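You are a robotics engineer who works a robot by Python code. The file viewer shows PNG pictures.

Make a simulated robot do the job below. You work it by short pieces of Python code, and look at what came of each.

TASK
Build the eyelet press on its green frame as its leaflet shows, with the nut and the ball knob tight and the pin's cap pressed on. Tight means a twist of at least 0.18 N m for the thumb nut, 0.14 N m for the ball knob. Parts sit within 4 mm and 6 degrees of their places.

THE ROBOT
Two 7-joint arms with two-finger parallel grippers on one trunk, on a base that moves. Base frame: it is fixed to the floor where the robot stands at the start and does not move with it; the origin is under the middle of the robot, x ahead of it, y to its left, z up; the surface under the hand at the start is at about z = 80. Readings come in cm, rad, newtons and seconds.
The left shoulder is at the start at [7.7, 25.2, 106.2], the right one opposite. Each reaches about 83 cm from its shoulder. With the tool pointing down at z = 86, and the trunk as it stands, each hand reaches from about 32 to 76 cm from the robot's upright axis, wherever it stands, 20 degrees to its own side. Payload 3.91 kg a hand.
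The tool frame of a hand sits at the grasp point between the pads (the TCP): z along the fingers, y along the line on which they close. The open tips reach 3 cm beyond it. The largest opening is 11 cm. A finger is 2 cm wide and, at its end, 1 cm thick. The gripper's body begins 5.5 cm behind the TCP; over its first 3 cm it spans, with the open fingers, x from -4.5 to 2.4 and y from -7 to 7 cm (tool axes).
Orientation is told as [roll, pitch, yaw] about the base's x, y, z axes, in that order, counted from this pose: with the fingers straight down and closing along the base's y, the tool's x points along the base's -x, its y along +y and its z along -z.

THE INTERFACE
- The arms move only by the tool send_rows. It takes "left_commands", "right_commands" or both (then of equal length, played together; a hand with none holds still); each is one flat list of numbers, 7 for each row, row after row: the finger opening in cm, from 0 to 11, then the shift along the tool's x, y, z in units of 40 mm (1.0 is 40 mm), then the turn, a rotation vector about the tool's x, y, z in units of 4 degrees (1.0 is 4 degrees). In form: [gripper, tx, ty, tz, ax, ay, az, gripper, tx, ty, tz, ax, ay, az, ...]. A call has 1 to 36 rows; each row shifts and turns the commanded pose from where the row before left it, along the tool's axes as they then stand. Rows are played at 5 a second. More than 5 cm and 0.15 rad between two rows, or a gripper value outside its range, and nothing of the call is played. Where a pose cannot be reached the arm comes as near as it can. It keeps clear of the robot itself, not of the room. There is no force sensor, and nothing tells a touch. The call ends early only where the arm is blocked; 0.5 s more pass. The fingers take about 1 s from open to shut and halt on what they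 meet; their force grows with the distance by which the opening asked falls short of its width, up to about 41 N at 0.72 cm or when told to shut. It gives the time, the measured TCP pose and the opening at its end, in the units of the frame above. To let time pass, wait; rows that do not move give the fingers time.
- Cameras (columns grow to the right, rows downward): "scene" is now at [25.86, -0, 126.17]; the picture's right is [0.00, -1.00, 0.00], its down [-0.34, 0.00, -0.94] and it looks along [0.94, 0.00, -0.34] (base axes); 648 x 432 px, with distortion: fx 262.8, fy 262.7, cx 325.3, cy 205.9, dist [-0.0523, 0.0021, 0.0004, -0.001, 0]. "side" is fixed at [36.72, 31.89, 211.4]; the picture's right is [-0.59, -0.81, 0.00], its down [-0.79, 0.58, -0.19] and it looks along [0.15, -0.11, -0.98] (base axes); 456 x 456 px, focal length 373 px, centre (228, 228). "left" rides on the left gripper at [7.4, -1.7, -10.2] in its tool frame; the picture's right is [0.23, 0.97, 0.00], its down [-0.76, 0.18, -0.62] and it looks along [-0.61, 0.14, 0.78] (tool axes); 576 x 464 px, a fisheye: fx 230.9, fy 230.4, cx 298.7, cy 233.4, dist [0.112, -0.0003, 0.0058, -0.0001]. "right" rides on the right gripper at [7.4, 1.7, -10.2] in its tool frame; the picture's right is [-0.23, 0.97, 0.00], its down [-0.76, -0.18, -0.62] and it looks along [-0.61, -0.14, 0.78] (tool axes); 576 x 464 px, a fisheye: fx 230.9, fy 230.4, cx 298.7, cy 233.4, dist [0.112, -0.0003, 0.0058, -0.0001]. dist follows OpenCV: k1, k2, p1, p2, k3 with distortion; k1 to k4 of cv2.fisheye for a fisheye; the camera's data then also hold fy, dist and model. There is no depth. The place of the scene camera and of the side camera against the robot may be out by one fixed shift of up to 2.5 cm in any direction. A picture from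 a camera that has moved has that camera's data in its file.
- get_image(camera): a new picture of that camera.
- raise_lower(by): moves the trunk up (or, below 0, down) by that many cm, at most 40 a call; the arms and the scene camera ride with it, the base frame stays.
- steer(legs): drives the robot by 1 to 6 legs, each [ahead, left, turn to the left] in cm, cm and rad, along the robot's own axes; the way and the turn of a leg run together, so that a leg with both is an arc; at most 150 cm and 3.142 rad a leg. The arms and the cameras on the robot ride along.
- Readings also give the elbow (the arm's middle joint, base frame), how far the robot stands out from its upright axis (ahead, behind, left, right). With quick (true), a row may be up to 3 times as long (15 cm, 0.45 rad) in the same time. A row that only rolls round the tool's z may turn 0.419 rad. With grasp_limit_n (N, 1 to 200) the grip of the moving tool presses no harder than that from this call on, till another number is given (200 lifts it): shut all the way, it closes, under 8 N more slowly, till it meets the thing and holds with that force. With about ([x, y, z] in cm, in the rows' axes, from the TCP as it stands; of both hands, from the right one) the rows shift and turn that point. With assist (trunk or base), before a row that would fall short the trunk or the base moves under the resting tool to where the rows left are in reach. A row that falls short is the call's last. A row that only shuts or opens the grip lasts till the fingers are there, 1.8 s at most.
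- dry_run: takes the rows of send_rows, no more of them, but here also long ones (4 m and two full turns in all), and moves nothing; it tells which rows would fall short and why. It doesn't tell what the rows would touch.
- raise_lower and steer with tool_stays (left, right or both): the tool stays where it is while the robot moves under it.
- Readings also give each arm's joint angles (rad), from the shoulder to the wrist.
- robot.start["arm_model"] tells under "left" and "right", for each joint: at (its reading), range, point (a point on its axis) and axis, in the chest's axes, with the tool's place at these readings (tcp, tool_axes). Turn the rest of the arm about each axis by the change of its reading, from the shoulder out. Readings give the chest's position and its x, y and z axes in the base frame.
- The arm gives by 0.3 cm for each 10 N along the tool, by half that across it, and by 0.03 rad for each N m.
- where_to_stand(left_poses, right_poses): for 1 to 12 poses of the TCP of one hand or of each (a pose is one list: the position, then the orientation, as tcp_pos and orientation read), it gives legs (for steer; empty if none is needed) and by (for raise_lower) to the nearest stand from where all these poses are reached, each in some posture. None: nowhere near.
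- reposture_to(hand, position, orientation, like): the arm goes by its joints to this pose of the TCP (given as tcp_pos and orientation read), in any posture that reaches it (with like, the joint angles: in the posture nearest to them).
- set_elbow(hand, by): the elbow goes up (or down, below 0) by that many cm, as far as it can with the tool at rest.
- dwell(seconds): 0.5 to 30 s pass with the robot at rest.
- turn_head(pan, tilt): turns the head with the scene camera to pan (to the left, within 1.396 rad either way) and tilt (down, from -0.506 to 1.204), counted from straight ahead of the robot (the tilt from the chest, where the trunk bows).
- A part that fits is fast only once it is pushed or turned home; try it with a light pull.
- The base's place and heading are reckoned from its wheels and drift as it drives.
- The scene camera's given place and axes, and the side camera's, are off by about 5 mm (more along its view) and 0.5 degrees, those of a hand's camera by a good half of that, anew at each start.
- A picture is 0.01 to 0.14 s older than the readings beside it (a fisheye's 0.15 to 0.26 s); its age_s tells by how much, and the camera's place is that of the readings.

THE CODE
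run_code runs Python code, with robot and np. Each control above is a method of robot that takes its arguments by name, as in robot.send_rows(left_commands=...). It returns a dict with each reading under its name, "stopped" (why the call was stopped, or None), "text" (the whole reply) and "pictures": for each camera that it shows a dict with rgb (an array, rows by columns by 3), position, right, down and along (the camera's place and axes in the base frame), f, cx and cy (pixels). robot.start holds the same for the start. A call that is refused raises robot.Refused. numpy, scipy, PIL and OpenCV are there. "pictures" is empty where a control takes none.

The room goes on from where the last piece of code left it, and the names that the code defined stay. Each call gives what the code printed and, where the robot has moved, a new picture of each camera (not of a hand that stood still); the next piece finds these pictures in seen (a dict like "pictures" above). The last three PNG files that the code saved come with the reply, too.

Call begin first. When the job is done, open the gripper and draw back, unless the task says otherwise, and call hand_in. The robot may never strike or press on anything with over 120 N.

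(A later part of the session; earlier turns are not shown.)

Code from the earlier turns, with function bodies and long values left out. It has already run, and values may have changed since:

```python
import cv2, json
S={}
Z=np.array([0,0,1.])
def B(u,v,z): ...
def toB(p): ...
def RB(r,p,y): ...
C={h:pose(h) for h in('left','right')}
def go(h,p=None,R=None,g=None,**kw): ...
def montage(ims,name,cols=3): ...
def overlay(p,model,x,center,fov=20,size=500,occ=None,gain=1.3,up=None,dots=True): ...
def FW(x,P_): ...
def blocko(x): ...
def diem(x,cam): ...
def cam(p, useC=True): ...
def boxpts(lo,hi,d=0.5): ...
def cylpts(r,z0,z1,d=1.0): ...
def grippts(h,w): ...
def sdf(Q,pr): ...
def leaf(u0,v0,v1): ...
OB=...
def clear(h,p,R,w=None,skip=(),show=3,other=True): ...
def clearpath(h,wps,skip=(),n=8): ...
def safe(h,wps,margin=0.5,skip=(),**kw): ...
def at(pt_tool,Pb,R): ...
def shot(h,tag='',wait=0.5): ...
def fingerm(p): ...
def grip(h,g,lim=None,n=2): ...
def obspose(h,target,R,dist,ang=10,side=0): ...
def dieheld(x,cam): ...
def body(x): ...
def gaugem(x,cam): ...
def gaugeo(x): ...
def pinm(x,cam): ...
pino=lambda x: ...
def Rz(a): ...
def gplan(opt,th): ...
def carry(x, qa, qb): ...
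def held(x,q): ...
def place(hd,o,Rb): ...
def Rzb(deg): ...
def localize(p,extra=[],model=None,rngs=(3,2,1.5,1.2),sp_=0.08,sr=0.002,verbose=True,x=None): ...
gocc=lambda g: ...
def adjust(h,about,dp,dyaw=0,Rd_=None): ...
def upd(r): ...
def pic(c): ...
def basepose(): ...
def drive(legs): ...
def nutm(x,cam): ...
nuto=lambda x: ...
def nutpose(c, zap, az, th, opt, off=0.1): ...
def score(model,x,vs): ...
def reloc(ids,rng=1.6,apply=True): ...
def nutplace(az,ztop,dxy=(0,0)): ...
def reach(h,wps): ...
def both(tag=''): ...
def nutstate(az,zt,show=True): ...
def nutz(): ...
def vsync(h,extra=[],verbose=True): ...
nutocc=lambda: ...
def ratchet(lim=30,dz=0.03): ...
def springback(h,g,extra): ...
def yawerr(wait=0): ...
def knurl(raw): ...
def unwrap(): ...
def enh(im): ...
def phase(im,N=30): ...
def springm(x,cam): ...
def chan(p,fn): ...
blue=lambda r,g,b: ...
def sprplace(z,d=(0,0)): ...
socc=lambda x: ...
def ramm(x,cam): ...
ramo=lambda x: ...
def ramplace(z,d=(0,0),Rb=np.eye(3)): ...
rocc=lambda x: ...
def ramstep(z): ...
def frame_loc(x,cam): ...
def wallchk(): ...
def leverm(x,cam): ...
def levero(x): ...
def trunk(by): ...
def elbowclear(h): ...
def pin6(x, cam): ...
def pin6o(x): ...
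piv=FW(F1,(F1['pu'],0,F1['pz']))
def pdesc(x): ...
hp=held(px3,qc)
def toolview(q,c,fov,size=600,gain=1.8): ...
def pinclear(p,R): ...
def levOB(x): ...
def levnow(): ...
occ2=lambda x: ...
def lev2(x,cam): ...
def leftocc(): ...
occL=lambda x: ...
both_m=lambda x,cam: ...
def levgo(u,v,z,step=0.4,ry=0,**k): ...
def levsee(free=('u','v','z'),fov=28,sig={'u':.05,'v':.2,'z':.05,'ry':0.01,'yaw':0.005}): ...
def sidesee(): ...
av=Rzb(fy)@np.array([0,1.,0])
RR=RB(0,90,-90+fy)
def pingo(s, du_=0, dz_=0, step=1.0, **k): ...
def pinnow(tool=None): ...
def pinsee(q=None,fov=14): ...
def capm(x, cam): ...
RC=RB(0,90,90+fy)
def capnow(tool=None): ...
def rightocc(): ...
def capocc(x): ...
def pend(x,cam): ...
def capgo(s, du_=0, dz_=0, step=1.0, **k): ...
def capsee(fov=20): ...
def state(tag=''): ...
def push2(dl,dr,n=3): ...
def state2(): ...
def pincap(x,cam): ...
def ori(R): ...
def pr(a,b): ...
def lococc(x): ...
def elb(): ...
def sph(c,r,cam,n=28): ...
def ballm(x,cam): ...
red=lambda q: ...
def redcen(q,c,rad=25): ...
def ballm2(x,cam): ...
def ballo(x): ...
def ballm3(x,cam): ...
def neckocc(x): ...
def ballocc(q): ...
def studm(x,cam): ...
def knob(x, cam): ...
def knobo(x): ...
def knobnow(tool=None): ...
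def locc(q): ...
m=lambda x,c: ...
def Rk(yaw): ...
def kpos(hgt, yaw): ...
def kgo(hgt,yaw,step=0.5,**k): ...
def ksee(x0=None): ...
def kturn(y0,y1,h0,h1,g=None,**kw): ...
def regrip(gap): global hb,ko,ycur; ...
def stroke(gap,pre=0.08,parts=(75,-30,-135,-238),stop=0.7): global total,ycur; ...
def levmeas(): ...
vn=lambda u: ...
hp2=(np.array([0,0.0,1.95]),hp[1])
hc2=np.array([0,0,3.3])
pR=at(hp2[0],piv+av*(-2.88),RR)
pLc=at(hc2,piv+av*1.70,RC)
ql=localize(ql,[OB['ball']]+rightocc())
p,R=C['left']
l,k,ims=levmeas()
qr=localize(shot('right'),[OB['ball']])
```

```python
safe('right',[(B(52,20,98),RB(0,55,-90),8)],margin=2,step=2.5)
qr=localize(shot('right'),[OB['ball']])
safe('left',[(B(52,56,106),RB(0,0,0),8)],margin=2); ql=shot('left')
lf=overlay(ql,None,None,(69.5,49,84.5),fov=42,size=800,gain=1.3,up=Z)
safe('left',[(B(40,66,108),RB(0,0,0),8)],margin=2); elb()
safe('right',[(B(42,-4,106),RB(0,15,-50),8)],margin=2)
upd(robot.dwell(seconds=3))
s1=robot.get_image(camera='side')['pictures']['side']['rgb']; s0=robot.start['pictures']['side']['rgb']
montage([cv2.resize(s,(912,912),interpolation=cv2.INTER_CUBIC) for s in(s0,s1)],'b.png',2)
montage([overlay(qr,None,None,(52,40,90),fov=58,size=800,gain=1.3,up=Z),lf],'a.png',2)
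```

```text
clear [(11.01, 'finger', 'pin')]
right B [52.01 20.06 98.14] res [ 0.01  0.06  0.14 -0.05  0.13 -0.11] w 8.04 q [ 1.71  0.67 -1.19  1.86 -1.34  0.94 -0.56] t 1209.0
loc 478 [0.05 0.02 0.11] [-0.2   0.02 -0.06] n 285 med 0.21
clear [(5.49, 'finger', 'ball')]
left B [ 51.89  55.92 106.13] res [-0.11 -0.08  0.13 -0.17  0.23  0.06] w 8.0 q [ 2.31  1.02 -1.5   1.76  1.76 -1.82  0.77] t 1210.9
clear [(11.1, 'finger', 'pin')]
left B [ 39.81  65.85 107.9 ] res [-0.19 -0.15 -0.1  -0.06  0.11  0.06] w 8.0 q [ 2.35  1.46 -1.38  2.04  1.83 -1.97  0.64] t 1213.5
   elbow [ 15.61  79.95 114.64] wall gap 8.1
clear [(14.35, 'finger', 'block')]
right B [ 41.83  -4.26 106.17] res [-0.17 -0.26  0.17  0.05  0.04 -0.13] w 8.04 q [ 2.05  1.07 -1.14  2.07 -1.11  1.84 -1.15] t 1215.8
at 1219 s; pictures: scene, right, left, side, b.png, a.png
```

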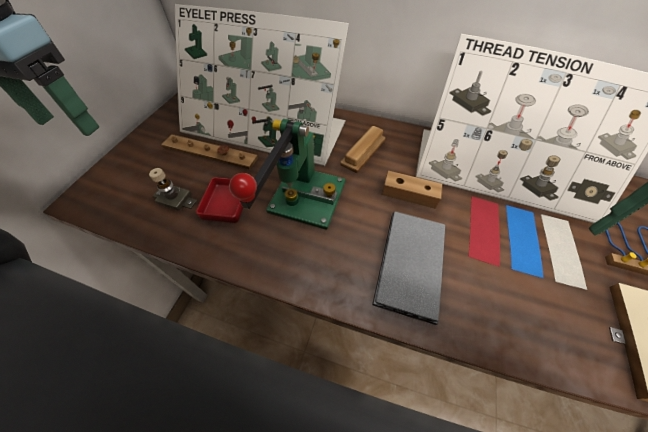

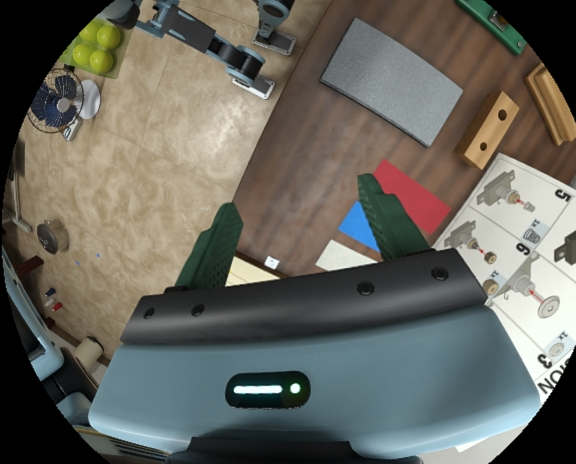

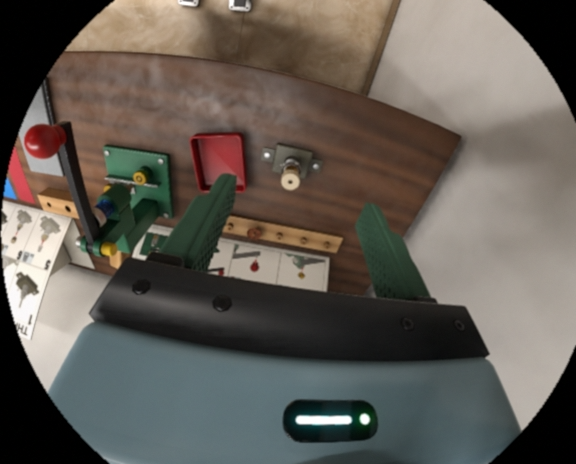

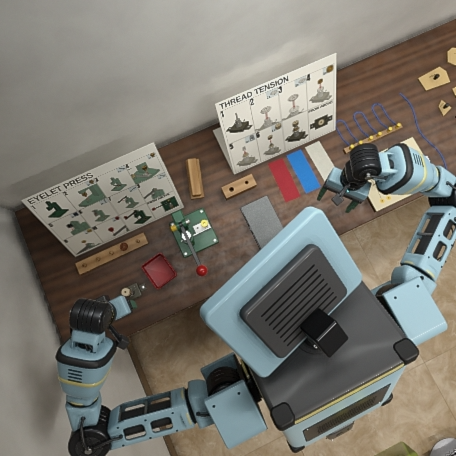

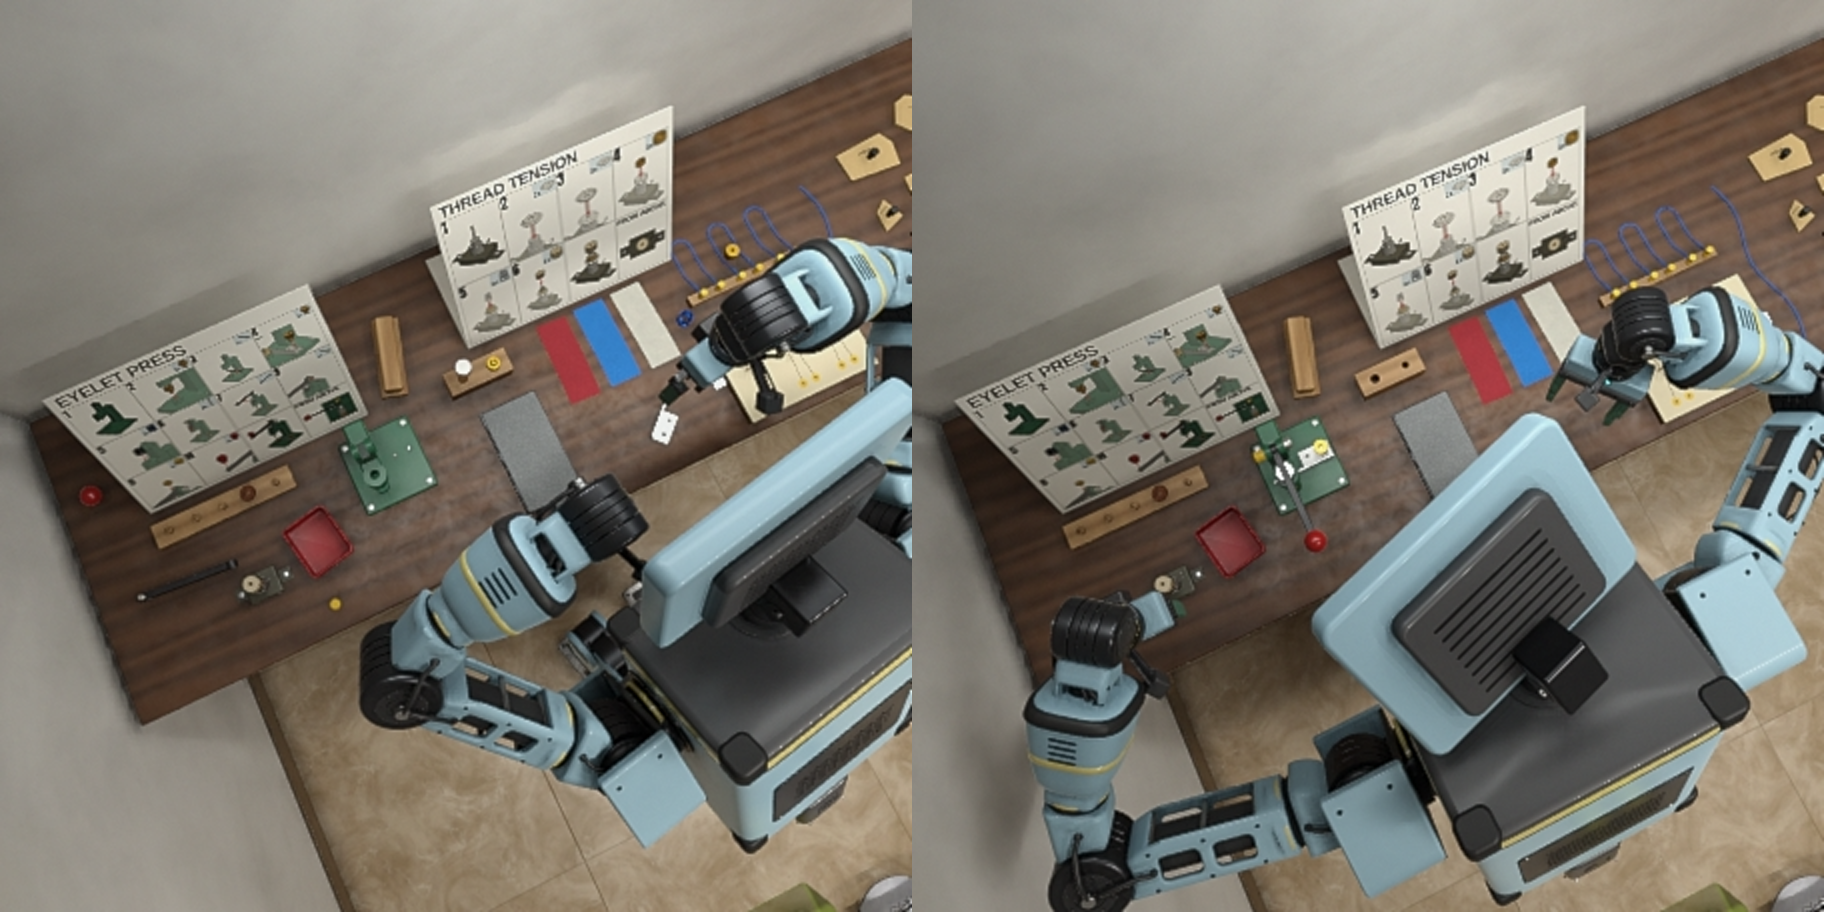

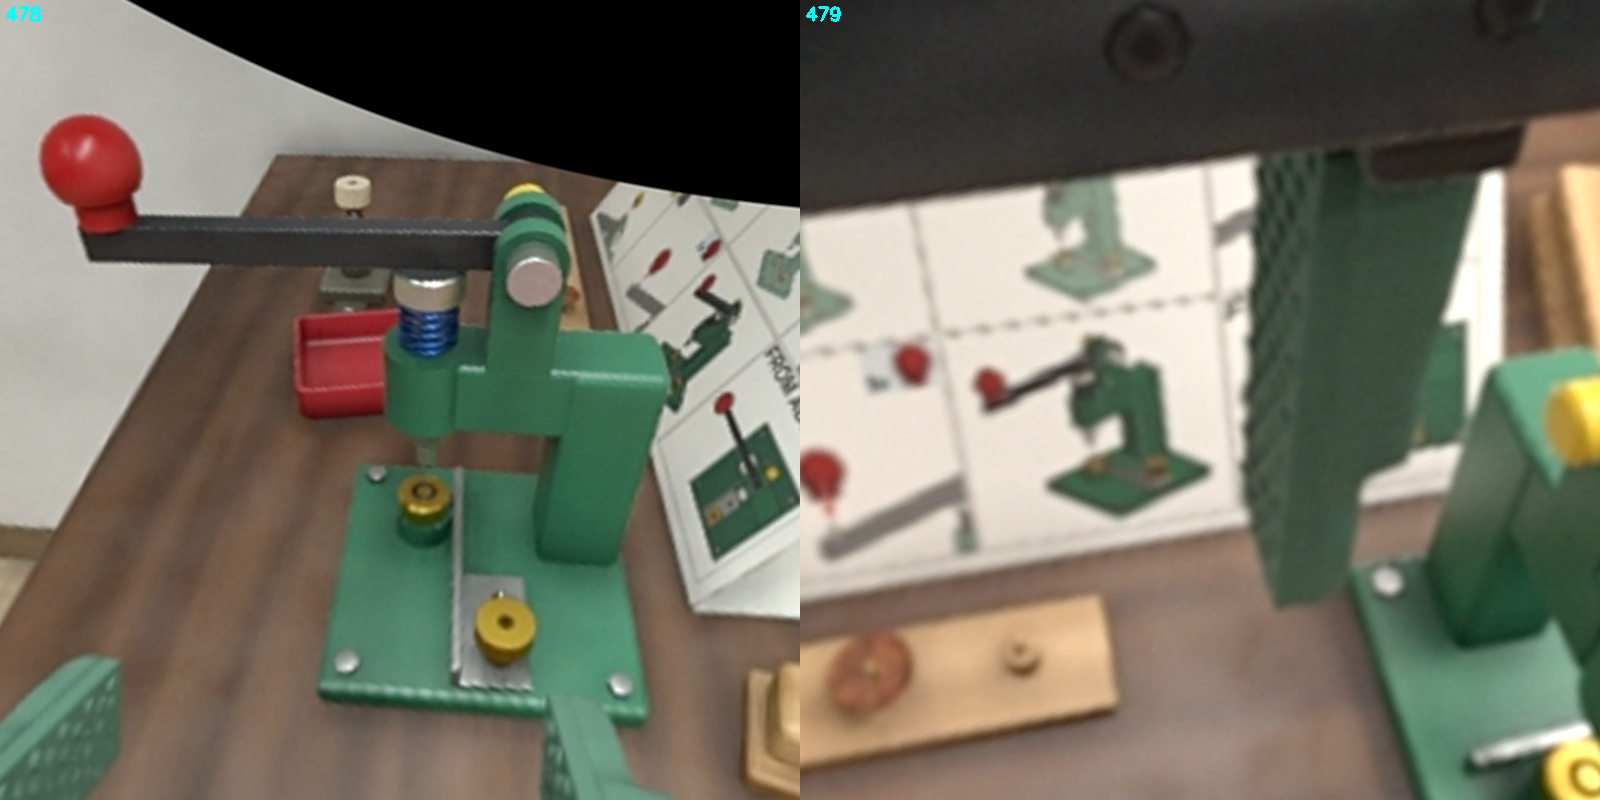

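Request:
hand_in()

```text
Handed in.
```

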